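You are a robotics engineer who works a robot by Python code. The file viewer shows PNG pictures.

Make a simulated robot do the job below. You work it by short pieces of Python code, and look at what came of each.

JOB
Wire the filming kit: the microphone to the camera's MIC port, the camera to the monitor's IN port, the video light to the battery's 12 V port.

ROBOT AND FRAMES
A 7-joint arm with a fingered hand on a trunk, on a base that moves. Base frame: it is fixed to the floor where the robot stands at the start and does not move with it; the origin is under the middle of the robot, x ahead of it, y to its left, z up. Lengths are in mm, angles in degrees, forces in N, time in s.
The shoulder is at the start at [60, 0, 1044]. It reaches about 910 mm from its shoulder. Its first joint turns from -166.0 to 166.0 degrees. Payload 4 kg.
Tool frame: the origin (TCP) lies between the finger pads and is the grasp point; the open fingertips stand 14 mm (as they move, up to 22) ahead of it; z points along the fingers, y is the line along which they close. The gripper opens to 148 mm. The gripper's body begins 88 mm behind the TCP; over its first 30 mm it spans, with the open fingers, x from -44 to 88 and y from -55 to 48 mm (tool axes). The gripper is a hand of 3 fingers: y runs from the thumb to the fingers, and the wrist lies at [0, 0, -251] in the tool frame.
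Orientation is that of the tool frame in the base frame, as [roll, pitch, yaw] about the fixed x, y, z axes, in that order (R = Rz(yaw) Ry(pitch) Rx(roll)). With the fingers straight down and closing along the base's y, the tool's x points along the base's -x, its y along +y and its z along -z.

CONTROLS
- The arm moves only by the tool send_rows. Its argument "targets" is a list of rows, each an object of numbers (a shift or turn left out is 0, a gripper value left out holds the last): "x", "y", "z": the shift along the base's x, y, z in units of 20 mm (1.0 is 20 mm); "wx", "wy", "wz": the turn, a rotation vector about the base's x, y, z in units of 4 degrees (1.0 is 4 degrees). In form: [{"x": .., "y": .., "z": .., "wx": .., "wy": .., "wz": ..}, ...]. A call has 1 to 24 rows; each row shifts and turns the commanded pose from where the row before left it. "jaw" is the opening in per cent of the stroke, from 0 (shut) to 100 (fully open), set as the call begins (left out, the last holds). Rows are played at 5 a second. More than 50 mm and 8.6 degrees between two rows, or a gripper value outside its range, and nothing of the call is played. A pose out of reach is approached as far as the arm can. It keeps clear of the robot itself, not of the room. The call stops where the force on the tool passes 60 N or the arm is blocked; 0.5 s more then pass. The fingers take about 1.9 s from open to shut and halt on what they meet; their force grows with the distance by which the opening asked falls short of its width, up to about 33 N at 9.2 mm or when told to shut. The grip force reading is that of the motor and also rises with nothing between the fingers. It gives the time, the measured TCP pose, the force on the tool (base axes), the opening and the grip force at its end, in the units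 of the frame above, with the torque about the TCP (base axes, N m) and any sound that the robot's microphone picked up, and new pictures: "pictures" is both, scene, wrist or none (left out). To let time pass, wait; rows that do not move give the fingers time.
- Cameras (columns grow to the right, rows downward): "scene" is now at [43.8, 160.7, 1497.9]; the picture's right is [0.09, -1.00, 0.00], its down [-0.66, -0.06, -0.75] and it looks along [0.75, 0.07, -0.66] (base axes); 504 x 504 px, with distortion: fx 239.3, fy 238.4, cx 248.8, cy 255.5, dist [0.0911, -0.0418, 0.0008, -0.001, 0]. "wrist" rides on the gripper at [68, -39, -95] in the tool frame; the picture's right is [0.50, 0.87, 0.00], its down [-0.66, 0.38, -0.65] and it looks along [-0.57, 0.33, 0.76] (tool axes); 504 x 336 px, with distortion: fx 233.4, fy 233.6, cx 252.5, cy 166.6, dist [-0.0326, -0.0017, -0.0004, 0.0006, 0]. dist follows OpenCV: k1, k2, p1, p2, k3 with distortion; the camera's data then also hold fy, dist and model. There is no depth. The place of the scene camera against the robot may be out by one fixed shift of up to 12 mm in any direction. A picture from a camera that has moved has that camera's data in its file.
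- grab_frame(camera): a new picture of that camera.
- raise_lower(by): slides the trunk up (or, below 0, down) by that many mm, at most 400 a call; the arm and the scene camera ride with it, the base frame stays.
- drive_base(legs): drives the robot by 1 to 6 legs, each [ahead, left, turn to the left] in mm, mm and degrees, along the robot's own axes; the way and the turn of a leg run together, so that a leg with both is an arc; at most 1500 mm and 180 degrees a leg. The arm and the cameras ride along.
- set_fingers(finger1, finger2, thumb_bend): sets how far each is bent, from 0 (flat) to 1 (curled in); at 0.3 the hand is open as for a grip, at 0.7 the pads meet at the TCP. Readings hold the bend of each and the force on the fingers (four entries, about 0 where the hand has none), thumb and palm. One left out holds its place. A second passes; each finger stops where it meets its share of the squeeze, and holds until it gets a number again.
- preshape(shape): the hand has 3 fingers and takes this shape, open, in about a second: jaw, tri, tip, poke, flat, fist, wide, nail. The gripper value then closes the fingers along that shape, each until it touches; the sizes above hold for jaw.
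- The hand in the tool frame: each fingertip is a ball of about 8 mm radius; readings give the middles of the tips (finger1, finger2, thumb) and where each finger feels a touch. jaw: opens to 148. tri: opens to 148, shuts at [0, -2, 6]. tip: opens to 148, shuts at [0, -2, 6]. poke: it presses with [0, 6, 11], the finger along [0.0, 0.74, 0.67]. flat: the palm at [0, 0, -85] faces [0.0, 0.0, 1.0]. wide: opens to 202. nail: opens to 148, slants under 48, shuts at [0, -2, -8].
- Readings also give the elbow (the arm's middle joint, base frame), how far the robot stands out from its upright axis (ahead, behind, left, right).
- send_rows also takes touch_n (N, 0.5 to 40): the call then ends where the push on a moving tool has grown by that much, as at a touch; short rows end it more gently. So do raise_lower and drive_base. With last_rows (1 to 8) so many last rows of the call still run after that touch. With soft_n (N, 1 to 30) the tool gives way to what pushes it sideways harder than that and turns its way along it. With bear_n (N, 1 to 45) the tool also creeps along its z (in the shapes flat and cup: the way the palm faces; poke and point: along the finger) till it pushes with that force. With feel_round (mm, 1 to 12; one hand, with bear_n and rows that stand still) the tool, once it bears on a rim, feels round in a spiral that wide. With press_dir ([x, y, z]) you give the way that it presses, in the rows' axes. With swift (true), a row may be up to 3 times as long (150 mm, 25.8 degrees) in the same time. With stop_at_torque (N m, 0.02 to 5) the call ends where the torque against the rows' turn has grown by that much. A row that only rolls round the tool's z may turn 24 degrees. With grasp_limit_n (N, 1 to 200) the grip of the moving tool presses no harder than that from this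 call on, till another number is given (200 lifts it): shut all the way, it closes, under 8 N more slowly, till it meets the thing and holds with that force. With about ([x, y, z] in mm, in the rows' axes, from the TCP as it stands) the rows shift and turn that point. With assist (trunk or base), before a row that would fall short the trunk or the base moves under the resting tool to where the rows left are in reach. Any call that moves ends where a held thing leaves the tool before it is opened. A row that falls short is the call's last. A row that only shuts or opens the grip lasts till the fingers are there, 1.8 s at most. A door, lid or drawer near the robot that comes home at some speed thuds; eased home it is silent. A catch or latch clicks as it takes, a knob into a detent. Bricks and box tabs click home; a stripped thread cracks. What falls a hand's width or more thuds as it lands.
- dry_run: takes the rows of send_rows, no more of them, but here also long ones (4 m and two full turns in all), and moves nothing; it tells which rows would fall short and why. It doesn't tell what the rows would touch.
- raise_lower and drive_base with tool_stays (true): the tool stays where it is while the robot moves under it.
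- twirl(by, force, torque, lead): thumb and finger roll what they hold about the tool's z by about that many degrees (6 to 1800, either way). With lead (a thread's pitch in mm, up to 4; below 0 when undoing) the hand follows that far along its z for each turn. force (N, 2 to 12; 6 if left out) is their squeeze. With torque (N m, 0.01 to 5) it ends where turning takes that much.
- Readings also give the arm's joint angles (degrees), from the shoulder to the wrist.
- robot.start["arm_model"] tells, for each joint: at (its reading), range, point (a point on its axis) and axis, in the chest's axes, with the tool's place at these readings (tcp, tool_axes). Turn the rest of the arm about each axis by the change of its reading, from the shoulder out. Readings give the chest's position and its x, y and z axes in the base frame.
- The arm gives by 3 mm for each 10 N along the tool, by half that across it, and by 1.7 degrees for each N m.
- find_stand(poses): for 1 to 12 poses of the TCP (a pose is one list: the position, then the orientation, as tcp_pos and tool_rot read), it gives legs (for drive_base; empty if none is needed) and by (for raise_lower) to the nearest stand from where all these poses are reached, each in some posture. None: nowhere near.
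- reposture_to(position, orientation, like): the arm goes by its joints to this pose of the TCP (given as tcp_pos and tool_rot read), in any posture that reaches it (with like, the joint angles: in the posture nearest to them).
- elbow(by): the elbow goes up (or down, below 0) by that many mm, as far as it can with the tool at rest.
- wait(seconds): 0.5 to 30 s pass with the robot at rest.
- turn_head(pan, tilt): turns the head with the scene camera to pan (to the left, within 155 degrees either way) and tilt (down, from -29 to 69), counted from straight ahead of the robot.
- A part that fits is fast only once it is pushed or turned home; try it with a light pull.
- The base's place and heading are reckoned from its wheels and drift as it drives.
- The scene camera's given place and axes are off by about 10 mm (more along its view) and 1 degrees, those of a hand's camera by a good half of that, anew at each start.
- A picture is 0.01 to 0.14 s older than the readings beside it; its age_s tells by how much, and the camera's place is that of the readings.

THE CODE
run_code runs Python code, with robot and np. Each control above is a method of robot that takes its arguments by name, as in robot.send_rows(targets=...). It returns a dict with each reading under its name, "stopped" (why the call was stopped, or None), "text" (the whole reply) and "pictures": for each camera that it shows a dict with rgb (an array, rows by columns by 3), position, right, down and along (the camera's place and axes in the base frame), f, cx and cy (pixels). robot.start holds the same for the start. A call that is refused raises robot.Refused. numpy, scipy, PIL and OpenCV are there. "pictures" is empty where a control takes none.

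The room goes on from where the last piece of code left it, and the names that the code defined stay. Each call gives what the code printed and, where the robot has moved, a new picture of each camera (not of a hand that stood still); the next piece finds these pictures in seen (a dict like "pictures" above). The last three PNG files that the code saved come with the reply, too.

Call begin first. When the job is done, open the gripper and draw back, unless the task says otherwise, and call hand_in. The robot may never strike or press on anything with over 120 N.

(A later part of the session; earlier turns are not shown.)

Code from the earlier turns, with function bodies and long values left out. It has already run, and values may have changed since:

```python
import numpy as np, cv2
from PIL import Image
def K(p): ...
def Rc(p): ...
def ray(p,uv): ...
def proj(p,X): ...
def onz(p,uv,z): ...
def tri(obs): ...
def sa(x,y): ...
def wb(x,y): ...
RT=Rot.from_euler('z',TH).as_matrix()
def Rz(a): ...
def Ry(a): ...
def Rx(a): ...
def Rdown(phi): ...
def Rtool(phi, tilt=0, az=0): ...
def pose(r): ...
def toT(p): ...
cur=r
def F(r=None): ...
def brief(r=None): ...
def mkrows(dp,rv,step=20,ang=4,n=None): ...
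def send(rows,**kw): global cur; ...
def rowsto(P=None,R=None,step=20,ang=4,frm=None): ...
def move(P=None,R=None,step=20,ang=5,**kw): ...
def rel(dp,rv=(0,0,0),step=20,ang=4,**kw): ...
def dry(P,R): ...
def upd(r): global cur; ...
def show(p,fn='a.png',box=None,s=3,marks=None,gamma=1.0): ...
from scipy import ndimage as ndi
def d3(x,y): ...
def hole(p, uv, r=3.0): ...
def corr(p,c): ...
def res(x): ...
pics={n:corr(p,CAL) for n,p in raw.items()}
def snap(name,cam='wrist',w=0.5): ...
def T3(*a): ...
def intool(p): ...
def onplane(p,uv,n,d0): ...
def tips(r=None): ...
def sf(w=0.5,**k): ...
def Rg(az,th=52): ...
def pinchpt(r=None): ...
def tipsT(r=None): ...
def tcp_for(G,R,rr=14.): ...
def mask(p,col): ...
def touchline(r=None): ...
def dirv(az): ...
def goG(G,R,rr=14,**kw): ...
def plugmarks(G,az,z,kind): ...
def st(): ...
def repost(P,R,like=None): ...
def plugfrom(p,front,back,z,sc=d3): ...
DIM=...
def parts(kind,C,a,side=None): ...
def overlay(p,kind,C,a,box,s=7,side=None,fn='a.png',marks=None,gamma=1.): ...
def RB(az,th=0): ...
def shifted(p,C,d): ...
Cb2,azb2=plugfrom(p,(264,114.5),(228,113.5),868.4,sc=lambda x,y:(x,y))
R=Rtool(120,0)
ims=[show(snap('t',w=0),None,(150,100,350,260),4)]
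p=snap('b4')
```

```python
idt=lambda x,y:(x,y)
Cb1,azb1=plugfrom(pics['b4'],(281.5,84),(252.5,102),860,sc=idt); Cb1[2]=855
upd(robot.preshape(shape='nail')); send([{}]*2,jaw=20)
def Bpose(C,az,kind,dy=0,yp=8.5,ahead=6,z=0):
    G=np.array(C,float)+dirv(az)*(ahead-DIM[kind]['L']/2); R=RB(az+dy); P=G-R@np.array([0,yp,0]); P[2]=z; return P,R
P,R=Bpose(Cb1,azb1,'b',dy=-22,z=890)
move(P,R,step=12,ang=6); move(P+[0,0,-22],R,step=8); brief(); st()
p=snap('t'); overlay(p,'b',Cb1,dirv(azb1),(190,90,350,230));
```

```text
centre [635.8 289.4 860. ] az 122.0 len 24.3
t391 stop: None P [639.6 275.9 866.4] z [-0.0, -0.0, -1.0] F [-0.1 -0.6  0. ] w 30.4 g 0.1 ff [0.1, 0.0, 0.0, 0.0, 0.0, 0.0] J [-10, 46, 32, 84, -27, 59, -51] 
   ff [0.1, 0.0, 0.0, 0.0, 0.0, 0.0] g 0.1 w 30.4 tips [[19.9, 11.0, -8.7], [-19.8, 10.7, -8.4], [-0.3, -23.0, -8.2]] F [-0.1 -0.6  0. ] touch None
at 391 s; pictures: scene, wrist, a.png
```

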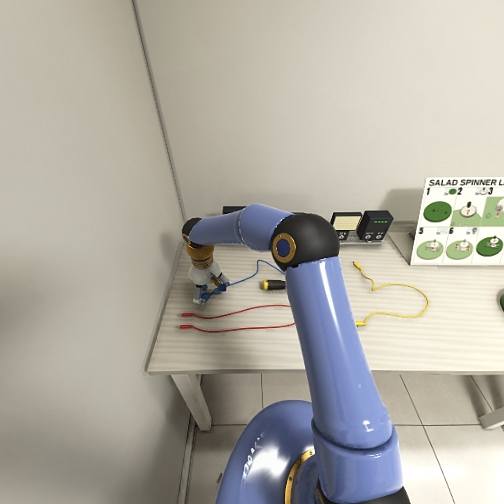

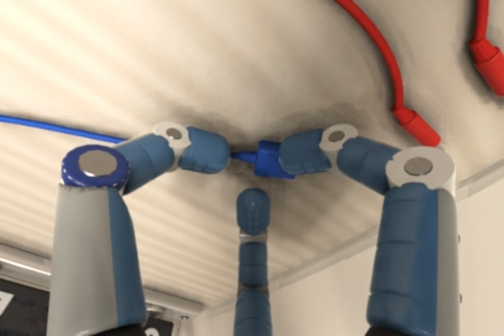

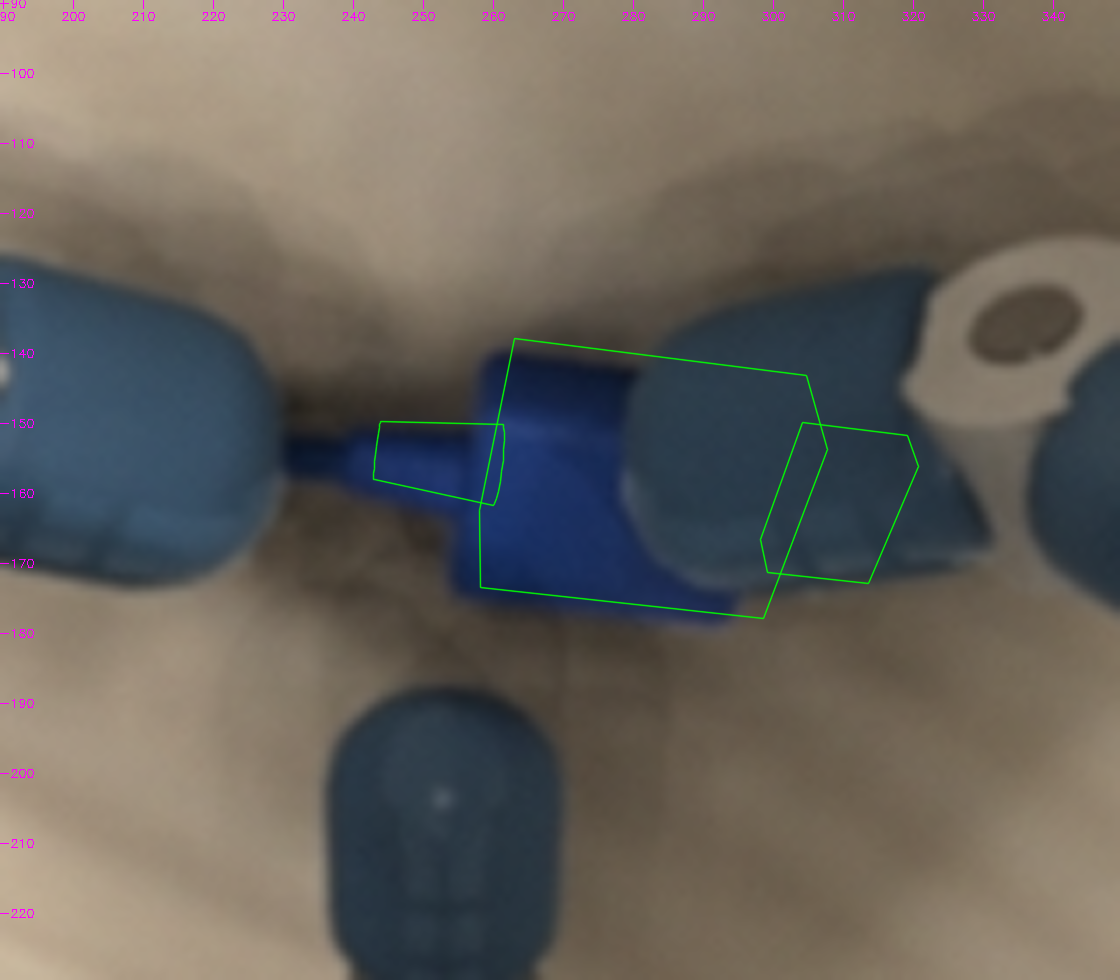

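```python
Cb1=shifted(p,Cb1,(-3.8,1.3))
P,R=Bpose(Cb1,azb1,'b',dy=-22,z=860)
move(P,step=3); rel([0,0,-13],step=1.5,touch_n=1.5); brief(); st()
ims=[show(snap('t',w=0),None,(210,110,340,230),5)]
rel([0,0,.7]); 
ab=(RT@pose(cur)[1]@np.array([0,8.5,0])).tolist()
send(mkrows([0,0,0],[0,0,20],ang=4),about=ab); brief()
ims.append(show(snap('t',w=0),None,(210,110,340,230),5))
send([{}]*2,bear_n=3); st()
send([{}]*6,jaw=0,grasp_limit_n=6,bear_n=3); brief(); st()
rel([0,0,16],step=4); brief(); st()
ims.append(show(snap('t',w=0),None,(210,110,340,230),5))
Image.fromarray(np.hstack(ims)).save('a.png')
```

```text
shift [ 2.1 -1.   0. ]
STOPPED stopped in row 2: the force on the tool changed by as much as was asked; the commanded pose now lies on the row's line, as far along as the tool got
t393 stop: stopped in row 2: the force on the tool changed by as much as was asked; the commanded pose now lies on the row's line, as far along as the tool got P [642.8 274.5 861.2] z [-0.0, -0.0, -1.0] F [-0.6 -0.1  1.4] w 29.9 g 0.0 ff [1.5, 0.1, 0.0, 0.0, 0.1, 0.0] J [-10, 47, 32, 83, -27, 58, -51] 
   ff [1.5, 0.1, 0.0, 0.0, 0.1, 0.0] g 0.0 w 29.9 tips [[19.9, 11.0, -8.7], [-19.8, 10.7, -8.4], [-0.3, -23.0, -8.2]] F [-0.6 -0.1  1.4] touch [[13.6, 11.8, -0.4], None, None]
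t395 stop: None P [646.1 275.1 861.4] z [-0.0, -0.0, -1.0] F [0.3 1.3 0.3] w 30.2 g 0.0 ff [0.0, 0.0, 0.0, 0.0, 0.0, 0.0] J [-8, 48, 36, 82, -31, 60, -69] 
   ff [0.1, 0.1, 0.0, 0.0, 0.1, 0.0] g 0.1 w 30.2 tips [[19.7, 11.8, -7.2], [-19.8, 10.7, -8.4], [-0.3, -23.0, -8.2]] F [ 0.1 -0.2 -0. ] touch None
t399 stop: None P [646.2 275.7 856. ] z [0.0, -0.0, -1.0] F [0.  0.1 3. ] w 11.2 g 5.8 ff [5.5, 5.9, 0.1, 0.1, 1.5, 0.1] J [-8, 49, 36, 82, -31, 59, -68] 
   ff [5.5, 5.9, 0.1, 0.1, 1.5, 0.1] g 5.8 w 11.2 tips [[17.1, 9.3, -8.0], [-17.2, 8.4, -8.2], [-0.2, -5.3, -9.2]] F [0.  0.1 3. ] touch [[11.2, 10.2, -1.4], [-10.5, 10.1, -1.3], [-1.2, -1.2, -2.1]]
STOPPED stopped in row 4: the held thing left the tool; the commanded pose is now the measured one
t401 stop: stopped in row 4: the held thing left the tool; the commanded pose is now the measured one P [645.6 275.3 870.1] z [0.0, -0.0, -1.0] F [ 0.9  0.3 -0.1] w 0.1 g 0.0 ff [0.0, 0.0, 0.1, 0.0, 0.0, 0.0] J [-8, 48, 36, 82, -30, 61, -69] 
   >> stopped in row 4: the held thing left the tool; the commanded pose is now the measured one
   ff [0.0, 0.0, 0.1, 0.0, 0.0, 0.0] g 0.0 w 0.1 tips [[9.7, 5.4, -8.1], [-10.8, 6.6, -8.2], [-0.3, -4.0, -8.4]] F [ 0.9  0.3 -0.1] touch None
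at 401 s; pictures: scene, wrist, a.png
```

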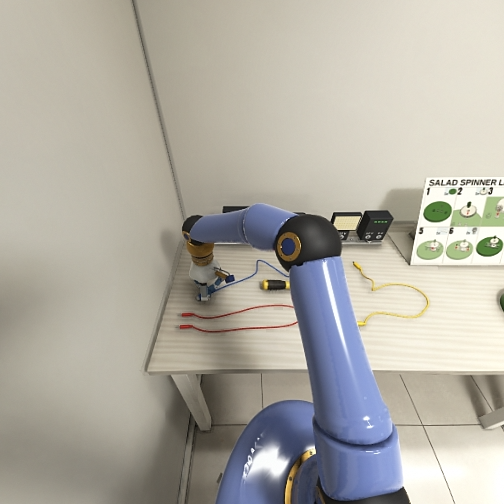

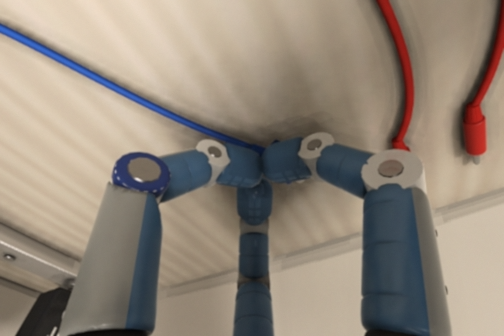

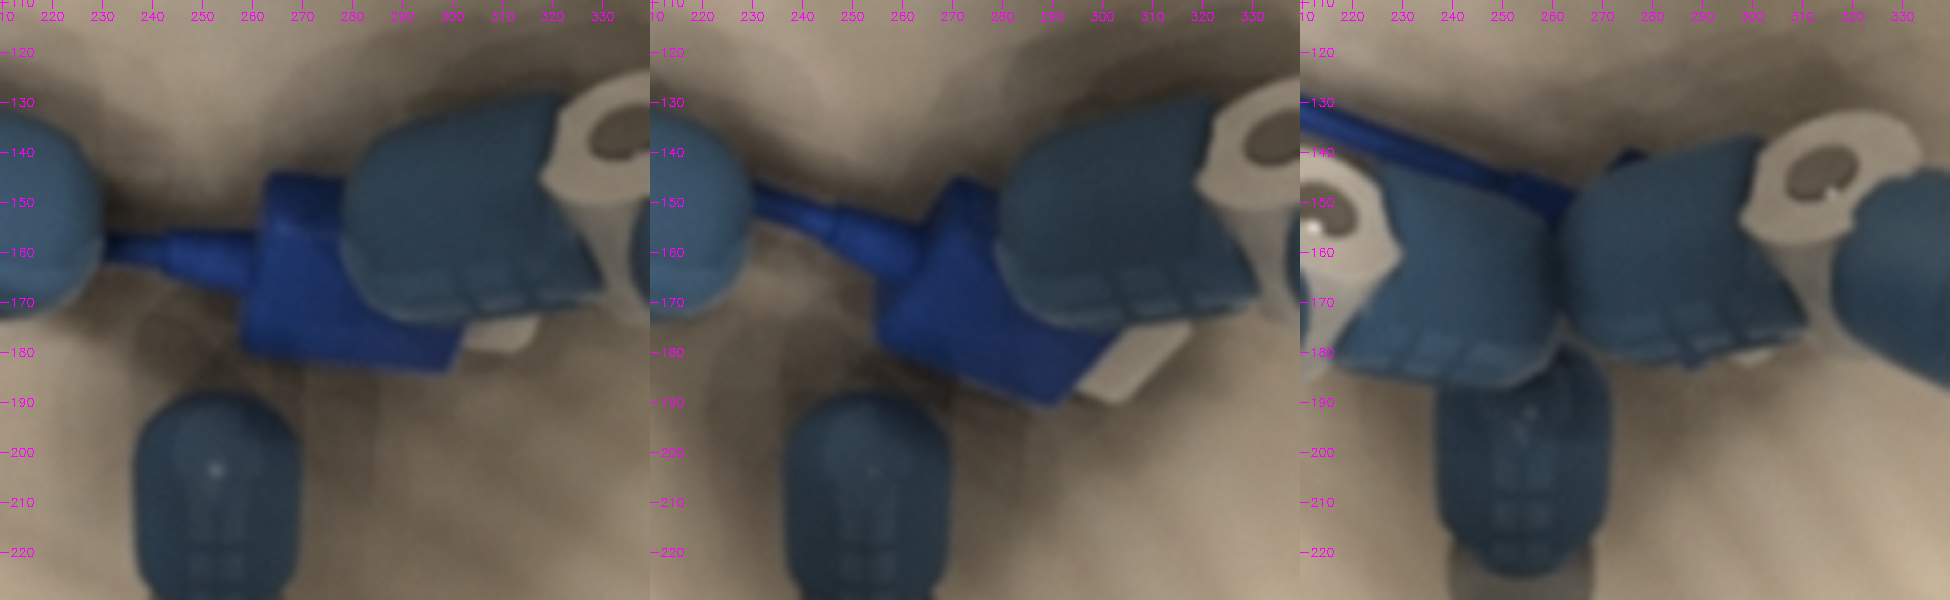

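```python
rel([0,0,3]); send([{}]*4,jaw=30); brief()
p=snap('t'); overlay(p,'b',Cb1,dirv(azb1),(190,90,350,230));
```

```text
t403 stop: None P [645.9 277.4 874.1] z [0.0, -0.0, -1.0] F [0. 0. 0.] w 46.7 g 0.1 ff [0.0, 0.0, 0.1, 0.0, 0.1, 0.0] J [-8, 47, 36, 82, -30, 61, -69]
at 404 s; pictures: scene, wrist, a.png
```

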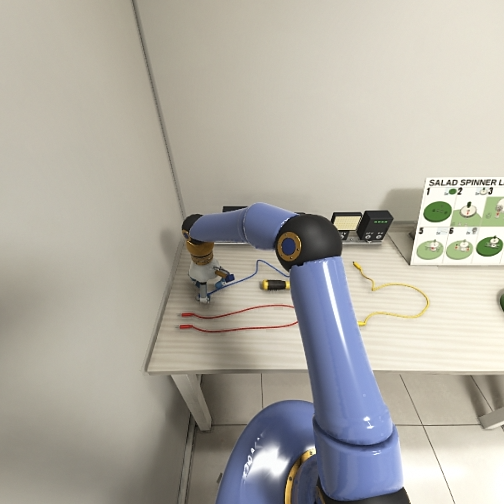

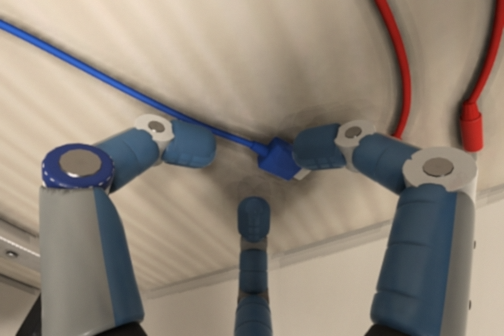

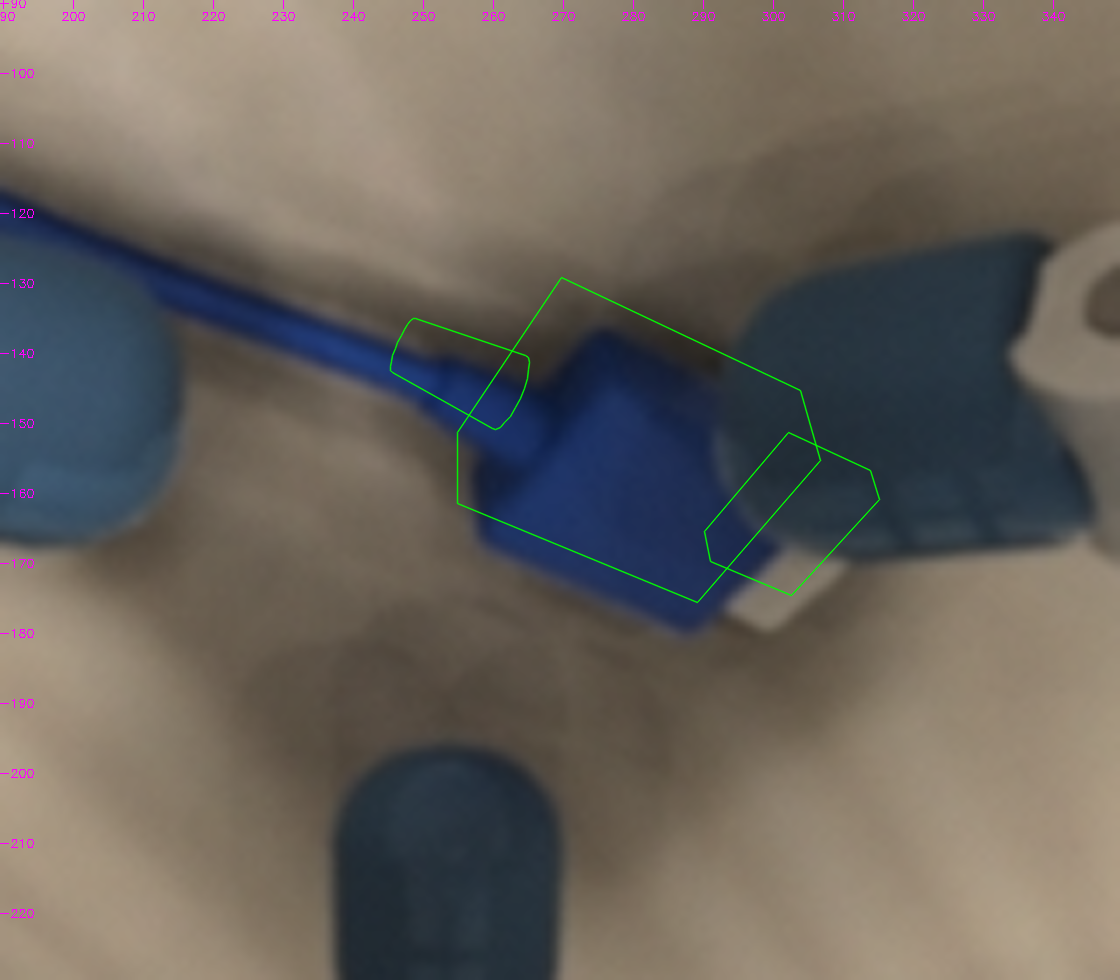

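```python
from scipy.optimize import minimize
def plugness(p,kind):
    im=cv2.GaussianBlur(p['rgb'].astype(np.float32),(0,0),.6); r,g,b=im[...,0],im[...,1],im[...,2]
    if kind=='y': m=((g-b)/(g+b+6)-.16)/.35
    if kind=='r': m=((r-g)/(r+g+6)-.12)/.35
    if kind=='b': m=((b-g)/(b+g+6)-.10)/.2
    return np.clip(m,0,1).astype(np.float32)
def contour(p,kind,C,a,side=None):
    pr=parts(kind,np.array(C,float),a,side); hs=[cv2.convexHull(proj(p,x).astype(np.float32))[:,0] for x in (pr[0],pr[2])]
    P=[];N=[];Wt=[]
    for i,h in enumerate(hs):
        c=h.mean(0); o=hs[1-i].reshape(-1,1,2)
        for A,B in zip(h,np.roll(h,-1,0)):
            L=np.linalg.norm(B-A)
            if L<1e-6: continue
            n=np.array([B[1]-A[1],A[0]-B[0]])/L; n=n if n@(A-c)>0 else -n; k=max(1,int(L/2))
            for t in (np.arange(k)+.5)/k:
                x=A+(B-A)*t
                if cv2.pointPolygonTest(o,(float(x[0]),float(x[1])),False)>0: continue
                P.append(x);N.append(n);Wt.append(L/k)
    return np.array(P),np.array(N),np.array(Wt)
def score(m,p,kind,C,a,side,d):
    P,N,Wt=contour(p,kind,C,a,side); f=lambda X:ndi.map_coordinates(m,[X[:,1],X[:,0]],order=1,mode='nearest')
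    return float(((f(P-N*d)-f(P+N*d))*Wt).sum())
def fitplug(p,kind,C,az,side=None,box=None,fn='a.png',s=6):
    m=plugness(p,kind); x=np.array([C[0],C[1],az],float); z=C[2]
    for d,sg,st_ in [(4,2.5,[3,3,8]),(1.5,.8,[1,1,3])]:
        mm=cv2.GaussianBlur(m,(0,0),sg)
        r=minimize(lambda x:-score(mm,p,kind,[x[0],x[1],z],dirv(x[2]),side,d),x,method='Nelder-Mead',options=dict(initial_simplex=np.vstack([x,x+np.diag(st_)]),xatol=.05,fatol=.02)); x=r.x
    C2=np.array([x[0],x[1],z]); print('fit',C2,'az %.1f'%x[2],'score %.0f'%-r.fun,'moved',C2-C)
    c=proj(p,C2)[0].astype(int); box=box or (max(0,c[0]-70),max(0,c[1]-55),min(504,c[0]+70),min(336,c[1]+55))
    o=overlay(p,kind,C2,dirv(x[2]),box,s,side,fn); fitplug.img=o
    return C2,x[2]
Cb1,azb1=fitplug(p,'b',Cb1,azb1)
print('cable',[onz(p,uv,852).tolist() for uv in [(235,138),(210,129),(180,117)]])
```

```text
fit [638.6 293.2 855. ] az 119.4 score 77 moved [0.7 4.8 0. ]
cable [[656.750949660205, 267.0700638483032, 852.0], [665.8690885378556, 254.64202155285838, 852.0], [675.6782601314732, 239.98389800706136, 852.0]]
at 404 s; pictures: a.png
```

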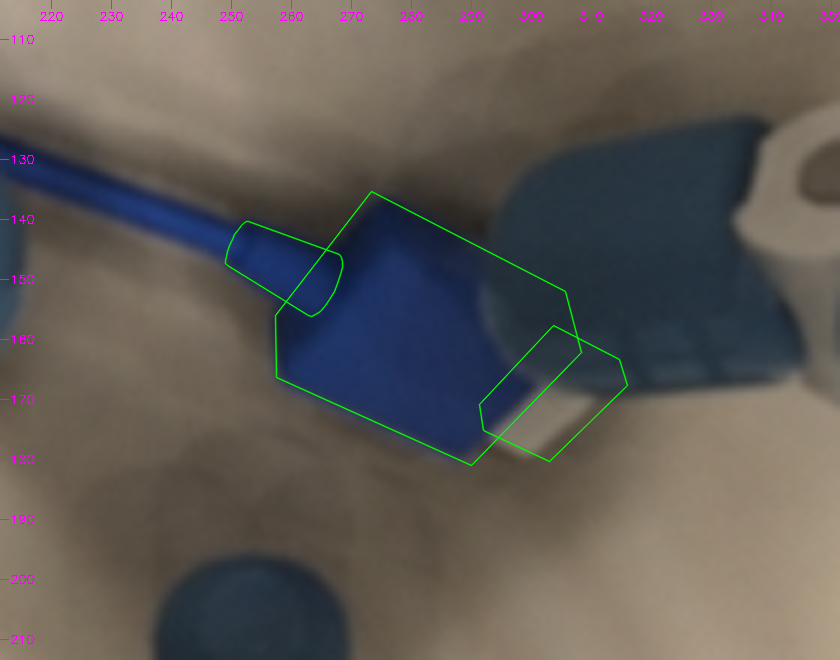

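```python
def graspB(C,az,kind,off=0,ahead=6,yp=8.5,lim=6,lift=16,zmax=852.3):
    P,R=Bpose(C,az,kind,z=864,ahead=ahead,yp=yp); lat=dirv(az+90)
    move(P+lat*off,R,step=3,ang=3,touch_n=2)
    if cur['stopped']: brief(); return False
    rel([0,0,-18],step=1.5,touch_n=1.5); z=pose(cur)[0][2]; brief(); st()
    ims=[show(snap('g0',w=0),None,(210,110,340,230),5)]
    if z>zmax: print('too high'); Image.fromarray(ims[0]).save('a.png'); return False
    if off: rel([0,0,.6]); rel(-lat*off,step=2)
    send([{}]*2,bear_n=2.5)
    ims.append(show(snap('g1',w=0),None,(210,110,340,230),5))
    send([{}]*6,jaw=0,grasp_limit_n=lim,bear_n=2.5); brief(); st()
    rel([0,0,lift],step=4); st()
    ims.append(show(snap('g2',w=0),None,(210,110,340,230),5))
    Image.fromarray(np.hstack(ims)).save('a.png'); return True
graspB(Cb1,azb1,'b',off=6)
```

```text
STOPPED stopped in row 11: the force on the tool changed by as much as was asked; the commanded pose now lies on the row's line, as far along as the tool got
t408 stop: stopped in row 11: the force on the tool changed by as much as was asked; the commanded pose now lies on the row's line, as far along as the tool got P [641.3 276.9 849.3] z [0.0, -0.0, -1.0] F [-0.5 -0.1 -0.3] w 39.1 g 5.8 ff [0.0, 0.1, 0.0, 0.0, 0.0, 0.0] J [-9, 49, 35, 84, -31, 58, -68] 
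   ff [0.0, 0.1, 0.0, 0.0, 0.0, 0.0] g 5.8 w 39.1 tips [[20.9, 11.9, -10.2], [-21.0, 12.7, -9.8], [-0.2, -28.2, -9.0]] F [-0.5 -0.1 -0.3] touch None
t412 stop: None P [645.6 279.7 850.5] z [0.0, -0.0, -1.0] F [ 0.5 -0.3  2.5] w 3.2 g 0.8 ff [0.1, 3.3, 0.0, 0.0, 1.7, 0.1] J [-9, 50, 35, 82, -31, 59, -68] 
   ff [0.1, 3.3, 0.0, 0.0, 1.7, 0.1] g 0.8 w 3.2 tips [[10.7, 4.5, -8.1], [-6.5, 5.7, -7.0], [0.4, -10.3, -7.1]] F [ 0.5 -0.3  2.5] touch [None, [-5.8, 4.4, 0.3], [-1.6, -8.3, -0.1]]
   ff [0.1, 0.0, 0.0, 0.0, 0.1, 0.1] g 3.4 w 1.8 tips [[10.3, 4.5, -8.1], [-6.6, 5.1, -8.0], [-0.2, -9.5, -8.0]] F [ 0.3 -0.2 -0.4] touch None
at 414 s; pictures: scene, wrist, a.png
```

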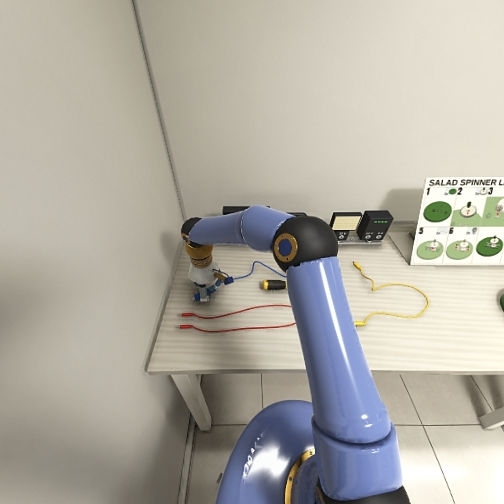

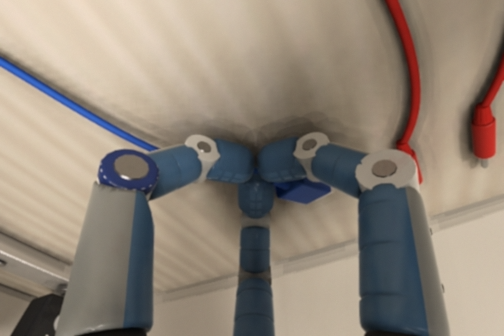

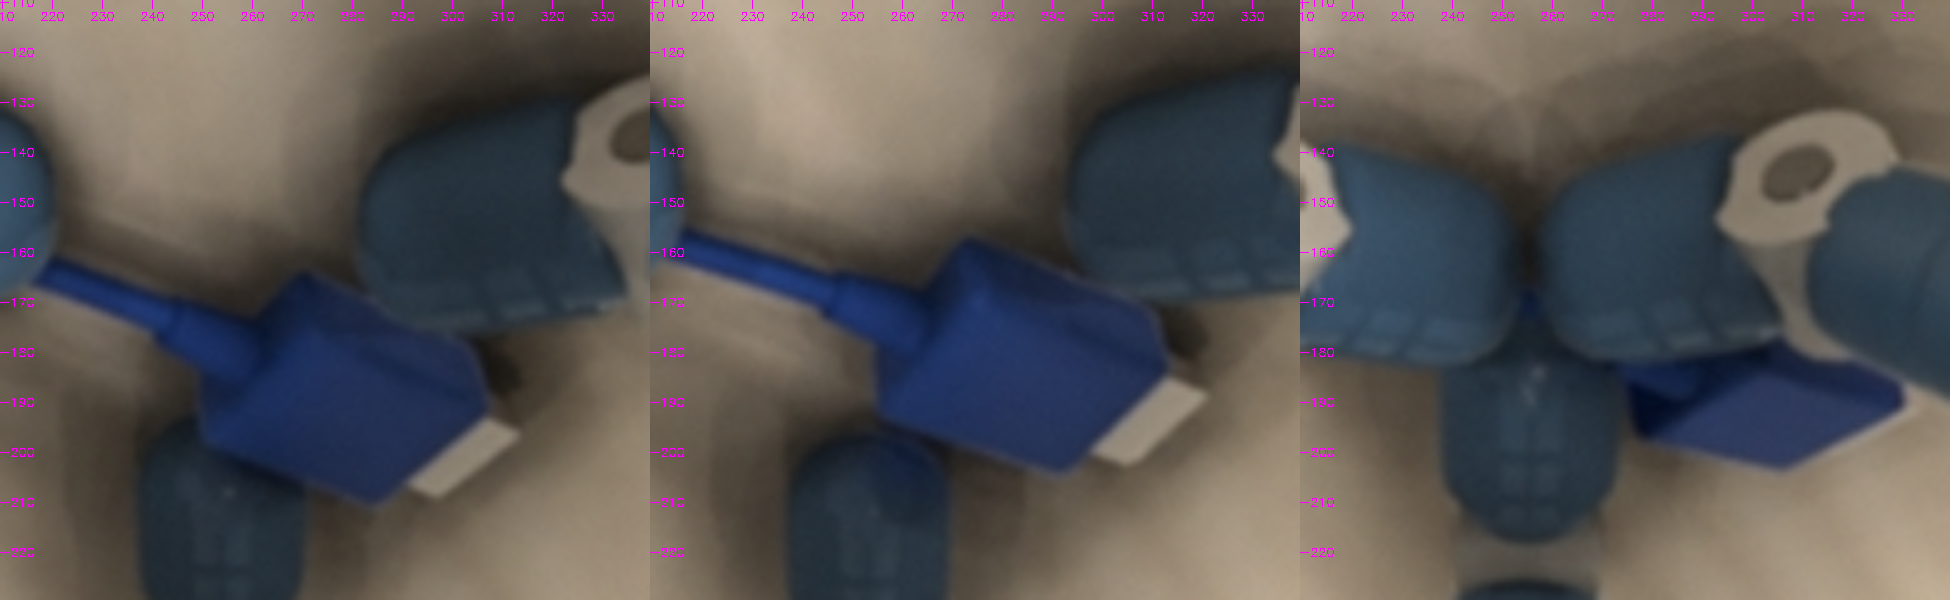

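```python
send([{}],jaw=0,grasp_limit_n=10); st()
rel([0,0,8]); ims=[]
for P,az in [((700,255,880),85),((750,215,880),45),((785,170,878),0)]:
    move(P,RB(az),step=10,ang=5); brief(); ims.append(show(snap('t',w=0),None,(150,60,400,260),2))
Image.fromarray(np.hstack(ims)).save('a.png')
show(snap('t','scene',w=0),'b.png',(160,210,400,350),5);
```

```text
ff [0.2, 0.3, 0.0, 0.1, 0.0, 0.0] g 6.6 w 1.7 tips [[10.0, 4.1, -8.2], [-6.3, 3.2, -8.4], [-0.2, -9.5, -8.0]] F [ 0.3 -0.7  0.1] touch [None, [0.2, 8.2, -7.8], None]
t417 stop: None P [700.5 254.3 879.4] z [-0.0, 0.01, -1.0] F [-0.4  0.5 -0.1] w 0.5 g 4.9 ff [0.1, 0.4, 0.0, 0.0, 0.0, 0.0] J [-11, 51, 28, 69, -24, 65, -46] 
t419 stop: None P [749.1 214.4 880.6] z [-0.0, 0.0, -1.0] F [-0.  -1.   0.4] w 0.5 g 4.7 ff [0.0, 0.4, 0.0, 0.0, 0.0, 0.0] J [-12, 55, 19, 57, -17, 70, -16] 
t421 stop: None P [785.7 171.6 877.2] z [-0.0, -0.0, -1.0] F [-0.1  0.2 -0.4] w 0.5 g 4.9 ff [0.1, 0.4, 0.0, 0.1, 0.0, 0.0] J [-12, 60, 10, 48, -9, 73, 20]
at 421 s; pictures: scene, wrist, a.png, b.png
```

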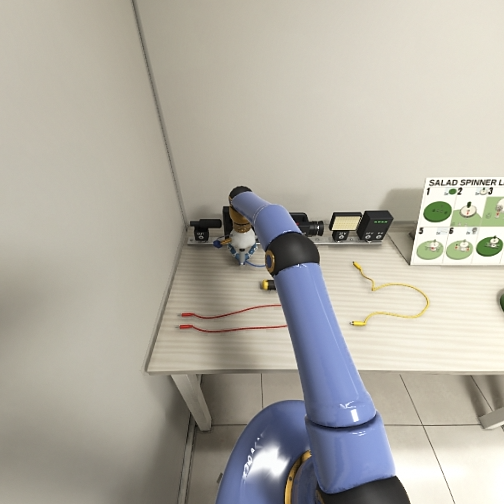

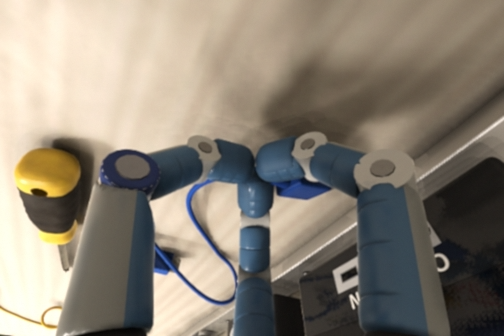

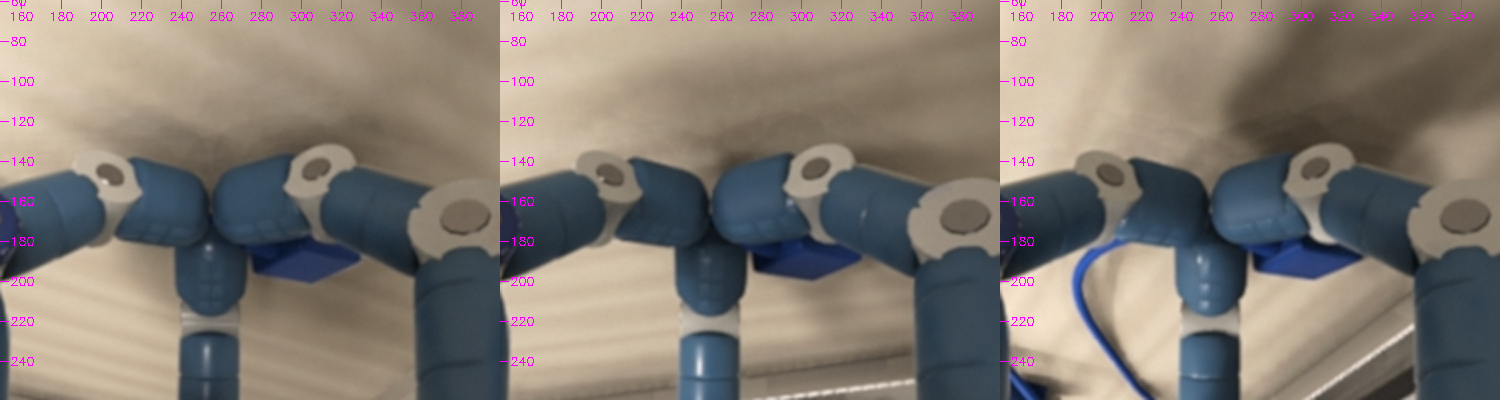

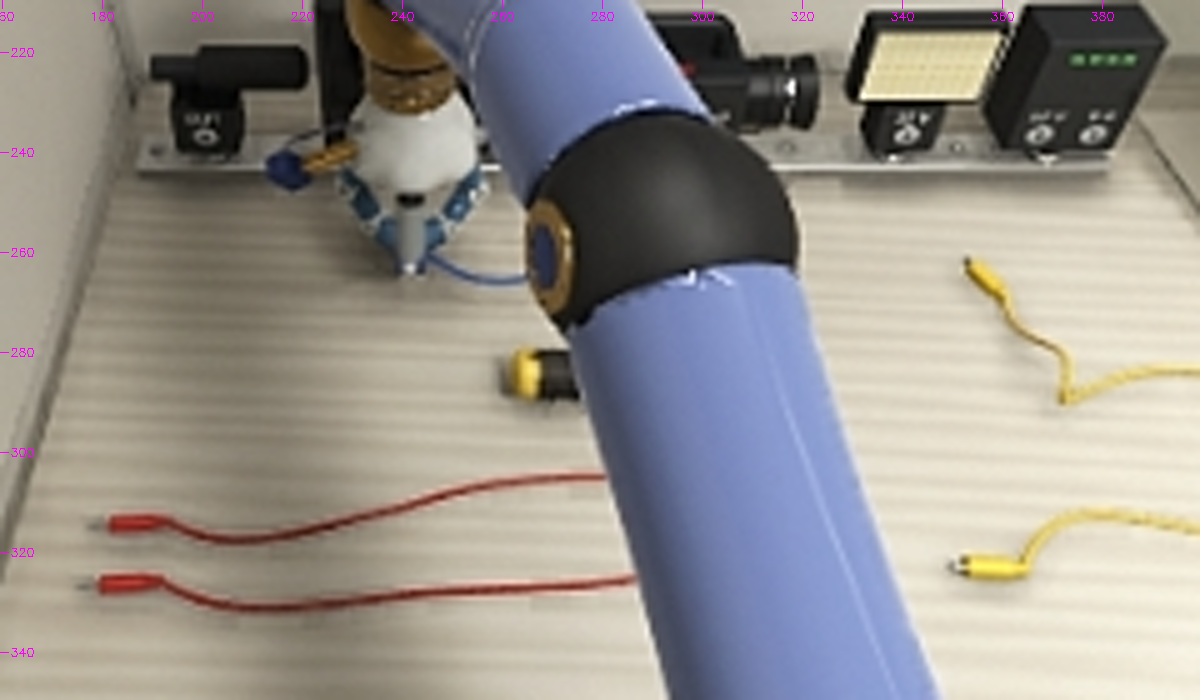

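```python
move([780,190,862],step=6); rel([0,0,-13],step=1.5,touch_n=1.5); brief()
send([{}]*3,jaw=18); rel([0,0,25],step=6); rel([-20,0,50],step=20)
upd(robot.preshape(shape='jaw'))
move([760,100,960],Rtool(150,-10),step=20,ang=7); brief(); show(snap('b5'),'a.png');
```

```text
t425 stop: None P [779.9 189.8 850.2] z [0.0, -0.0, -1.0] F [-0.8  0.8  1.2] w 0.6 g 6.9 ff [0.4, 0.5, 0.1, 0.1, 0.5, 0.1] J [-14, 61, 10, 49, -9, 70, 22] 
t432 stop: None P [760.6 100.  961.2] z [-0.17, -0.0, -0.99] F [-0.   0.4 -0.1] w 147.8 g 0.1 ff [0.1, 0.0, 0.0, 0.0, 0.0, 0.0] J [-3, 59, 20, 36, -15, 96, -45]
at 432 s; pictures: scene, wrist, a.png
```

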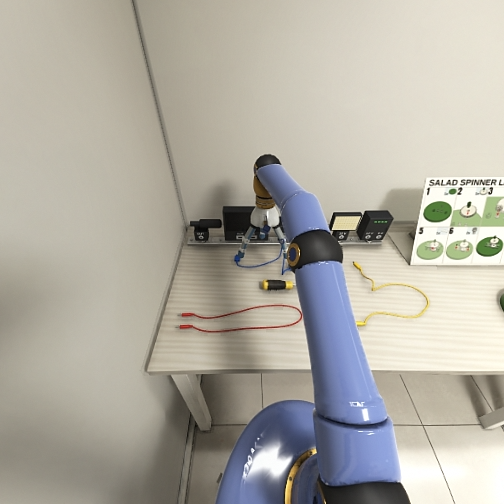

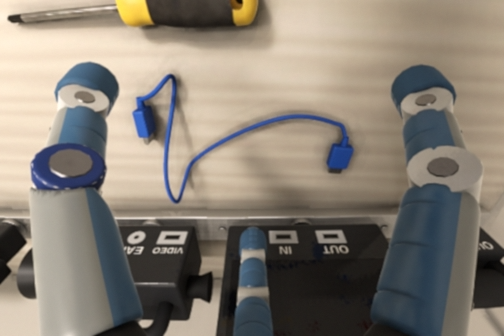

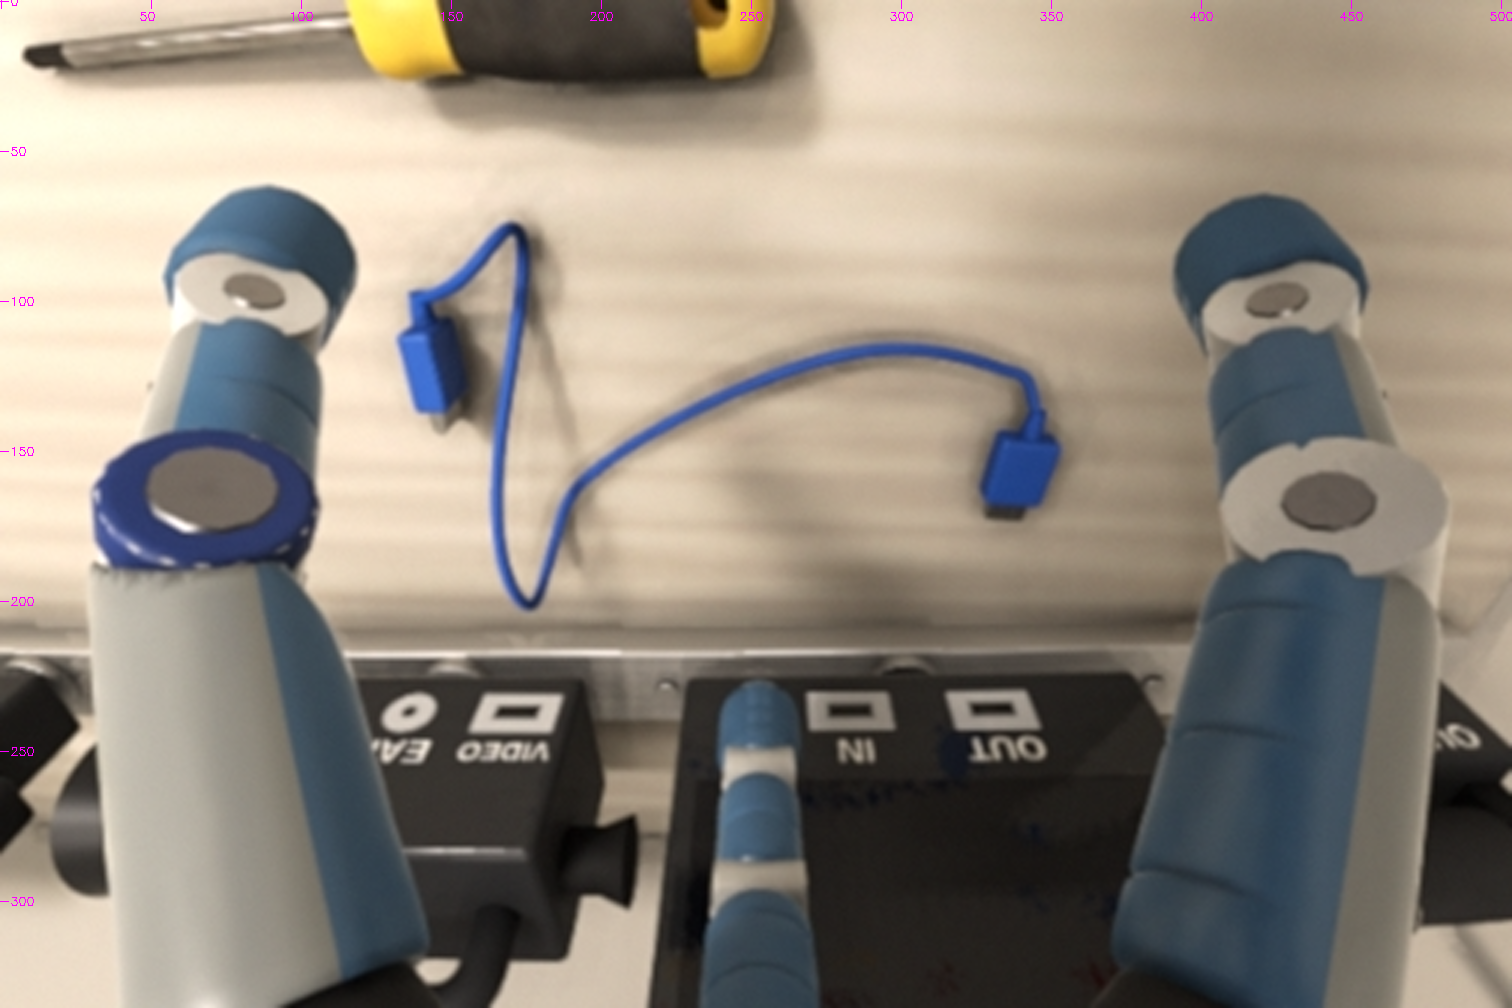

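```python
for n,xy in [('p1',(1325,0)),('p1',(1180,400)),('p1',(1085,760)),('p2',(1355,0)),('p2',(1170,560)),('s9',(1295,0)),('s9',(1090,420))]: print(n,onz(pics[n],d3(*xy),850))
print('corner line',T3('s9',(1025,572),'s8',(1058,692)))
q=intool(pics['t']) if False else None
Cr2,azr2=fitplug(pics['r1'],'r',[571,336,854.75],92.7,fn='b.png')
Cr1,azr1=fitplug(pics['r1'],'r',[531,333,854.75],93,fn='c.png')
upd(robot.preshape(shape='nail')); send([{}]*2,jaw=14)
R=Rtool(azr2+60,0); P=Cr2-6*dirv(azr2-90)-1*dirv(azr2); P[2]=900
move(P+[0,-20,40],R,step=25,ang=6); move(P,R,step=10); move(P+[0,0,-32],R,step=8); brief()
Cr2,azr2=fitplug(snap('t'),'r',Cr2,azr2)
```

```text
p1 [594.  404.1 850. ]
p1 [701.7 398.  850. ]
p1 [870.7 408.8 850. ]
p2 [457.  398.7 850. ]
p2 [612.4 399.6 850. ]
s9 [699.  403.8 850. ]
s9 [863.3 405.6 850. ]
corner line (array([983.6, 411.5, 854. ]), array([0.3, 0.3]))
fit [570.1 333.8 854.8] az 93.1 score 83 moved [-0.9 -2.2  0. ]
fit [531.2 330.7 854.8] az 94.2 score 93 moved [ 0.2 -2.3  0. ]
t442 stop: None P [564.7 333.  866. ] z [0.0, 0.0, -1.0] F [ 0.  -0.4 -0.2] w 20.5 g 0.1 ff [0.1, 0.1, 0.0, 0.0, 0.0, 0.1] J [-24, 40, 25, 91, -19, 53, -8] 
fit [568.7 337.4 854.8] az 93.8 score 44 moved [-1.4  3.6  0. ]
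at 442 s; pictures: scene, wrist, b.png, c.png, a.png
```

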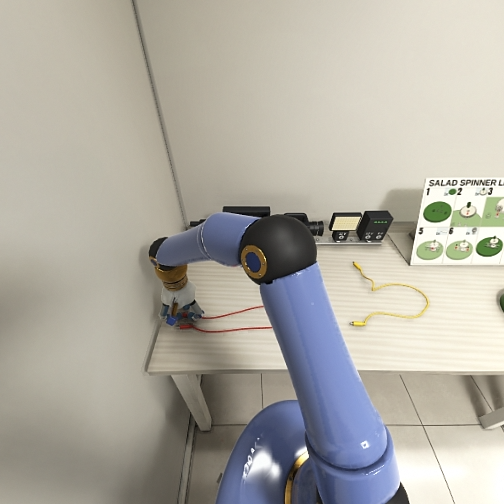

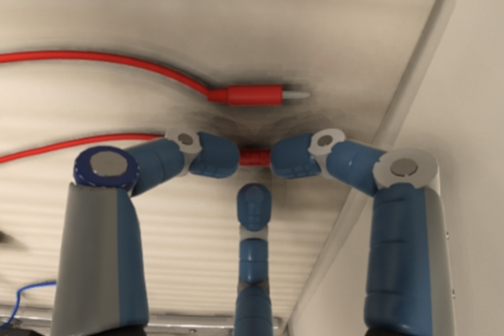

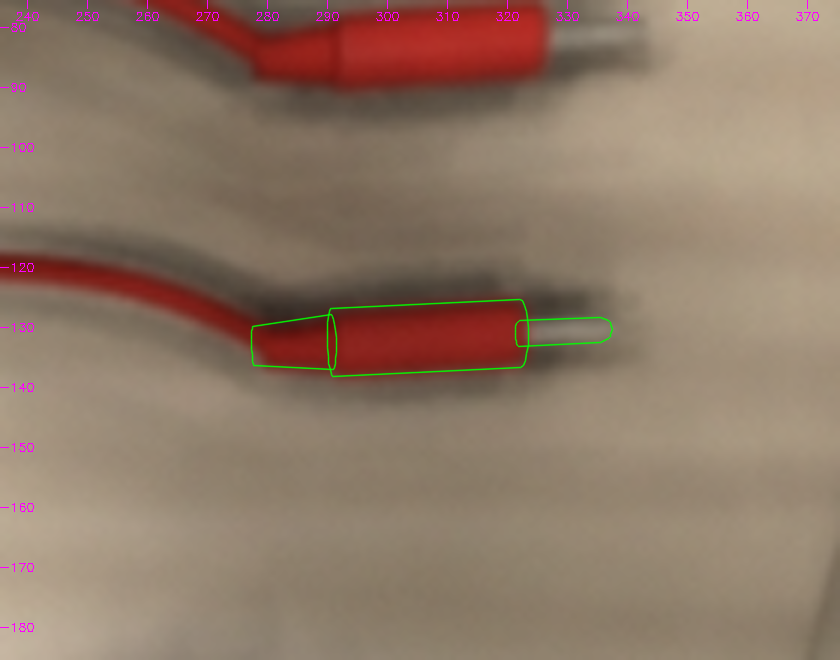

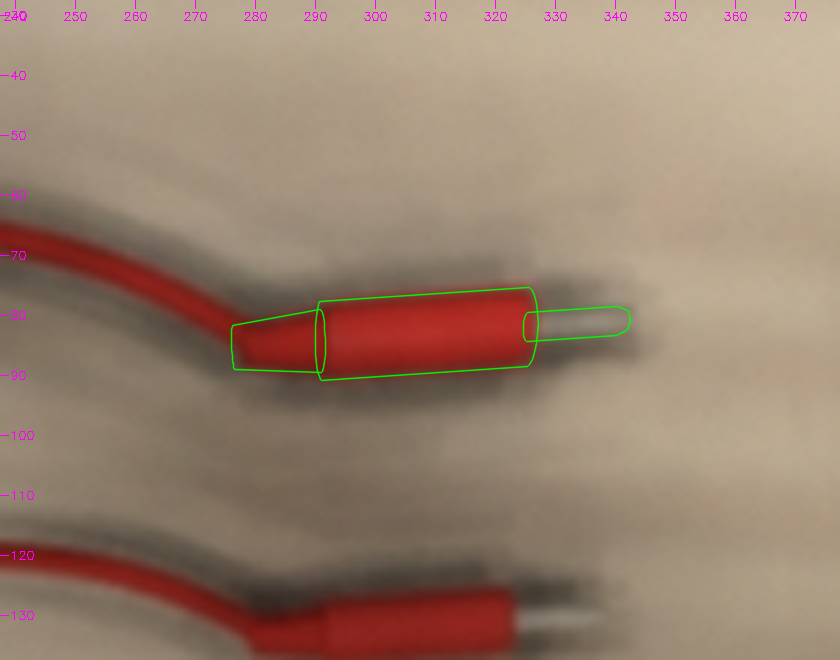

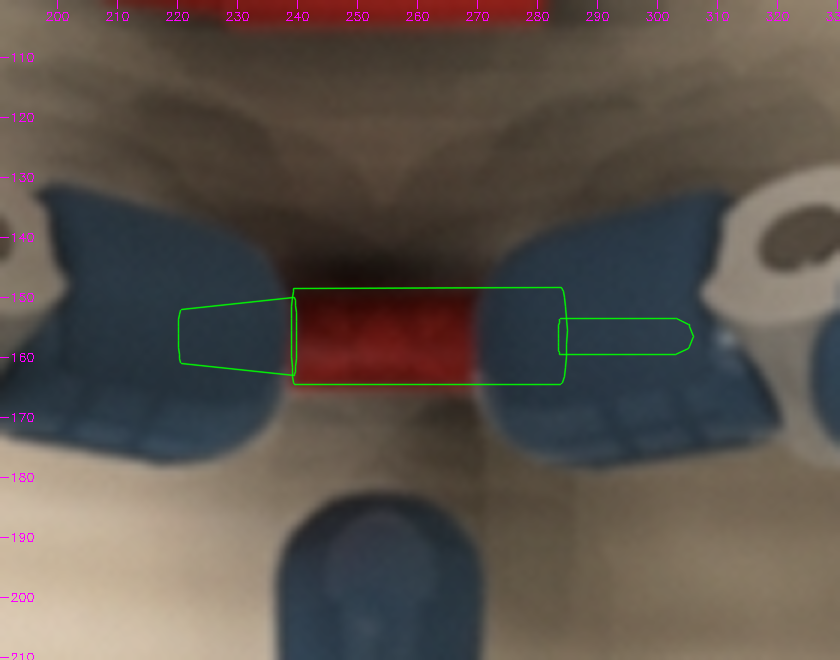

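```python
Cx,_=fitplug(pics['t'],'r',Cr1,azr1,fn=None)
rel([-2,0,-6],step=3); rel([0,0,-14],step=1.5,touch_n=2); brief(); st()
send([{}]*2,bear_n=4); brief()
ims=[show(snap('t',w=0),None,(190,100,320,220),5)]
send([{}]*6,jaw=0,grasp_limit_n=5,bear_n=4); brief(); st()
rel([0,0,16],step=4); st()
ims.append(show(snap('t',w=0),None,(190,100,320,220),5))
Image.fromarray(np.hstack(ims)).save('a.png')
```

```text
fit [531.2 330.4 854.8] az 93.8 score 134 moved [ 0.  -0.3  0. ]
STOPPED stopped in row 10: the force on the tool changed by as much as was asked; the commanded pose now lies on the row's line, as far along as the tool got
t446 stop: stopped in row 10: the force on the tool changed by as much as was asked; the commanded pose now lies on the row's line, as far along as the tool got P [564.1 334.8 849.9] z [0.0, 0.0, -1.0] F [0.3 1.  1. ] w 21.2 g 0.2 ff [0.4, 0.1, 0.1, 0.0, 1.2, 0.0] J [-24, 42, 24, 92, -20, 50, -8] 
   ff [0.4, 0.1, 0.1, 0.0, 1.2, 0.0] g 0.2 w 21.2 tips [[15.1, 9.9, -8.4], [-16.4, 8.6, -8.8], [0.3, -17.1, -7.7]] F [0.3 1.  1. ] touch [None, None, [-0.1, -18.4, -1.5]]
t446 stop: None P [564.  334.5 848.9] z [0.0, 0.0, -1.0] F [0.7 0.2 2.3] w 21.0 g 0.0 ff [1.4, 0.1, 0.0, 0.0, 2.3, 0.1] J [-24, 41, 24, 92, -20, 50, -8] 
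t448 stop: None P [563.5 334.8 848.6] z [0.0, 0.01, -1.0] F [-0.7 -0.2  4.2] w 5.0 g 4.9 ff [7.9, 5.0, 0.1, 0.0, 7.1, 0.1] J [-24, 41, 24, 92, -20, 50, -8] 
   ff [7.9, 5.0, 0.1, 0.0, 7.1, 0.1] g 4.9 w 5.0 tips [[6.8, 3.8, -8.1], [-14.9, 8.4, -7.8], [-0.1, -7.9, -8.3]] F [-0.7 -0.2  4.2] touch [[4.9, 1.6, -3.8], [-10.5, 6.1, -7.8], [0.4, -3.3, -3.7]]
   ff [6.0, 4.5, 0.0, 0.1, 5.9, 0.0] g 4.8 w 3.3 tips [[7.2, 3.5, -7.2], [-14.9, 8.4, -7.8], [-0.1, -7.9, -8.3]] F [0.3 0.3 0.2] touch [[3.2, 1.0, -4.0], [-10.2, 6.0, -6.1], [0.7, -3.1, -3.4]]
at 449 s; pictures: scene, wrist, a.png
```

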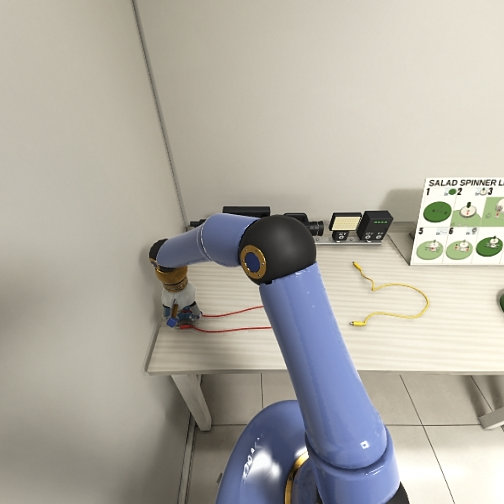

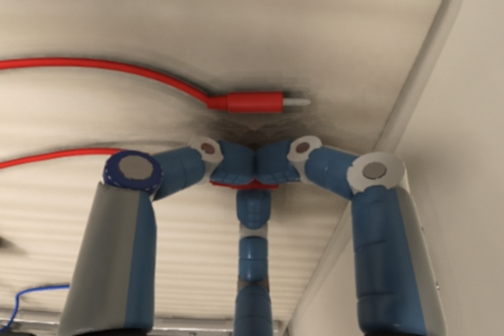

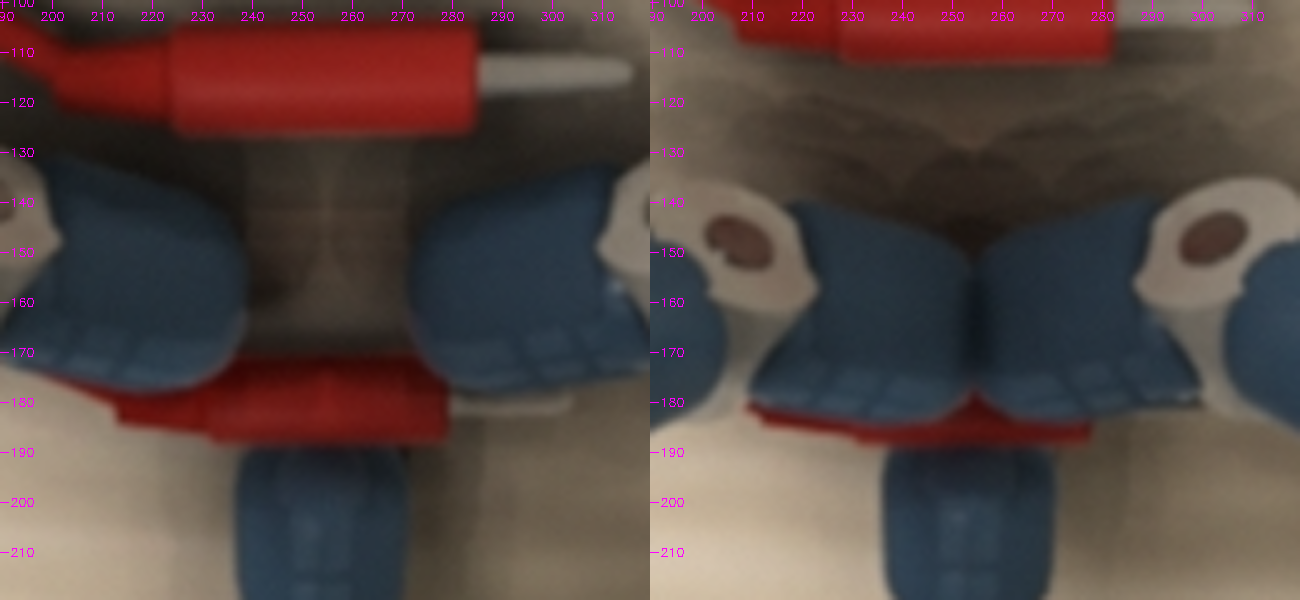

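```python
send([{}],jaw=0,grasp_limit_n=6)
for P,az in [((600,320,890),80),((670,305,890),35),((735,285,875),-5)]:
    move(P,Rtool(az+60,0),step=10,ang=5); brief()
show(snap('t','scene',w=0),'b.png',(160,210,400,350),5);
```

```text
t451 stop: None P [598.7 319.8 889.2] z [-0.0, -0.0, -1.0] F [0.5 0.2 0.8] w 3.5 g 5.9 ff [6.7, 4.8, 0.1, 0.0, 6.8, 0.0] J [-23, 40, 22, 85, -16, 58, -1] 
t453 stop: None P [672.  306.8 889.1] z [0.0, -0.01, -1.0] F [ 0.6  0.1 -0.2] w 3.5 g 6.0 ff [6.9, 4.8, 0.0, 0.2, 6.7, 0.0] J [-26, 48, 10, 69, -9, 64, 32] 
t455 stop: None P [735.9 284.1 876.3] z [0.01, -0.0, -1.0] F [ 0.   0.2 -0.1] w 3.5 g 5.8 ff [7.0, 4.9, 0.0, 0.1, 0.0, 0.0] J [-26, 58, 2, 51, -2, 71, 63]
at 455 s; pictures: scene, wrist, b.png
```

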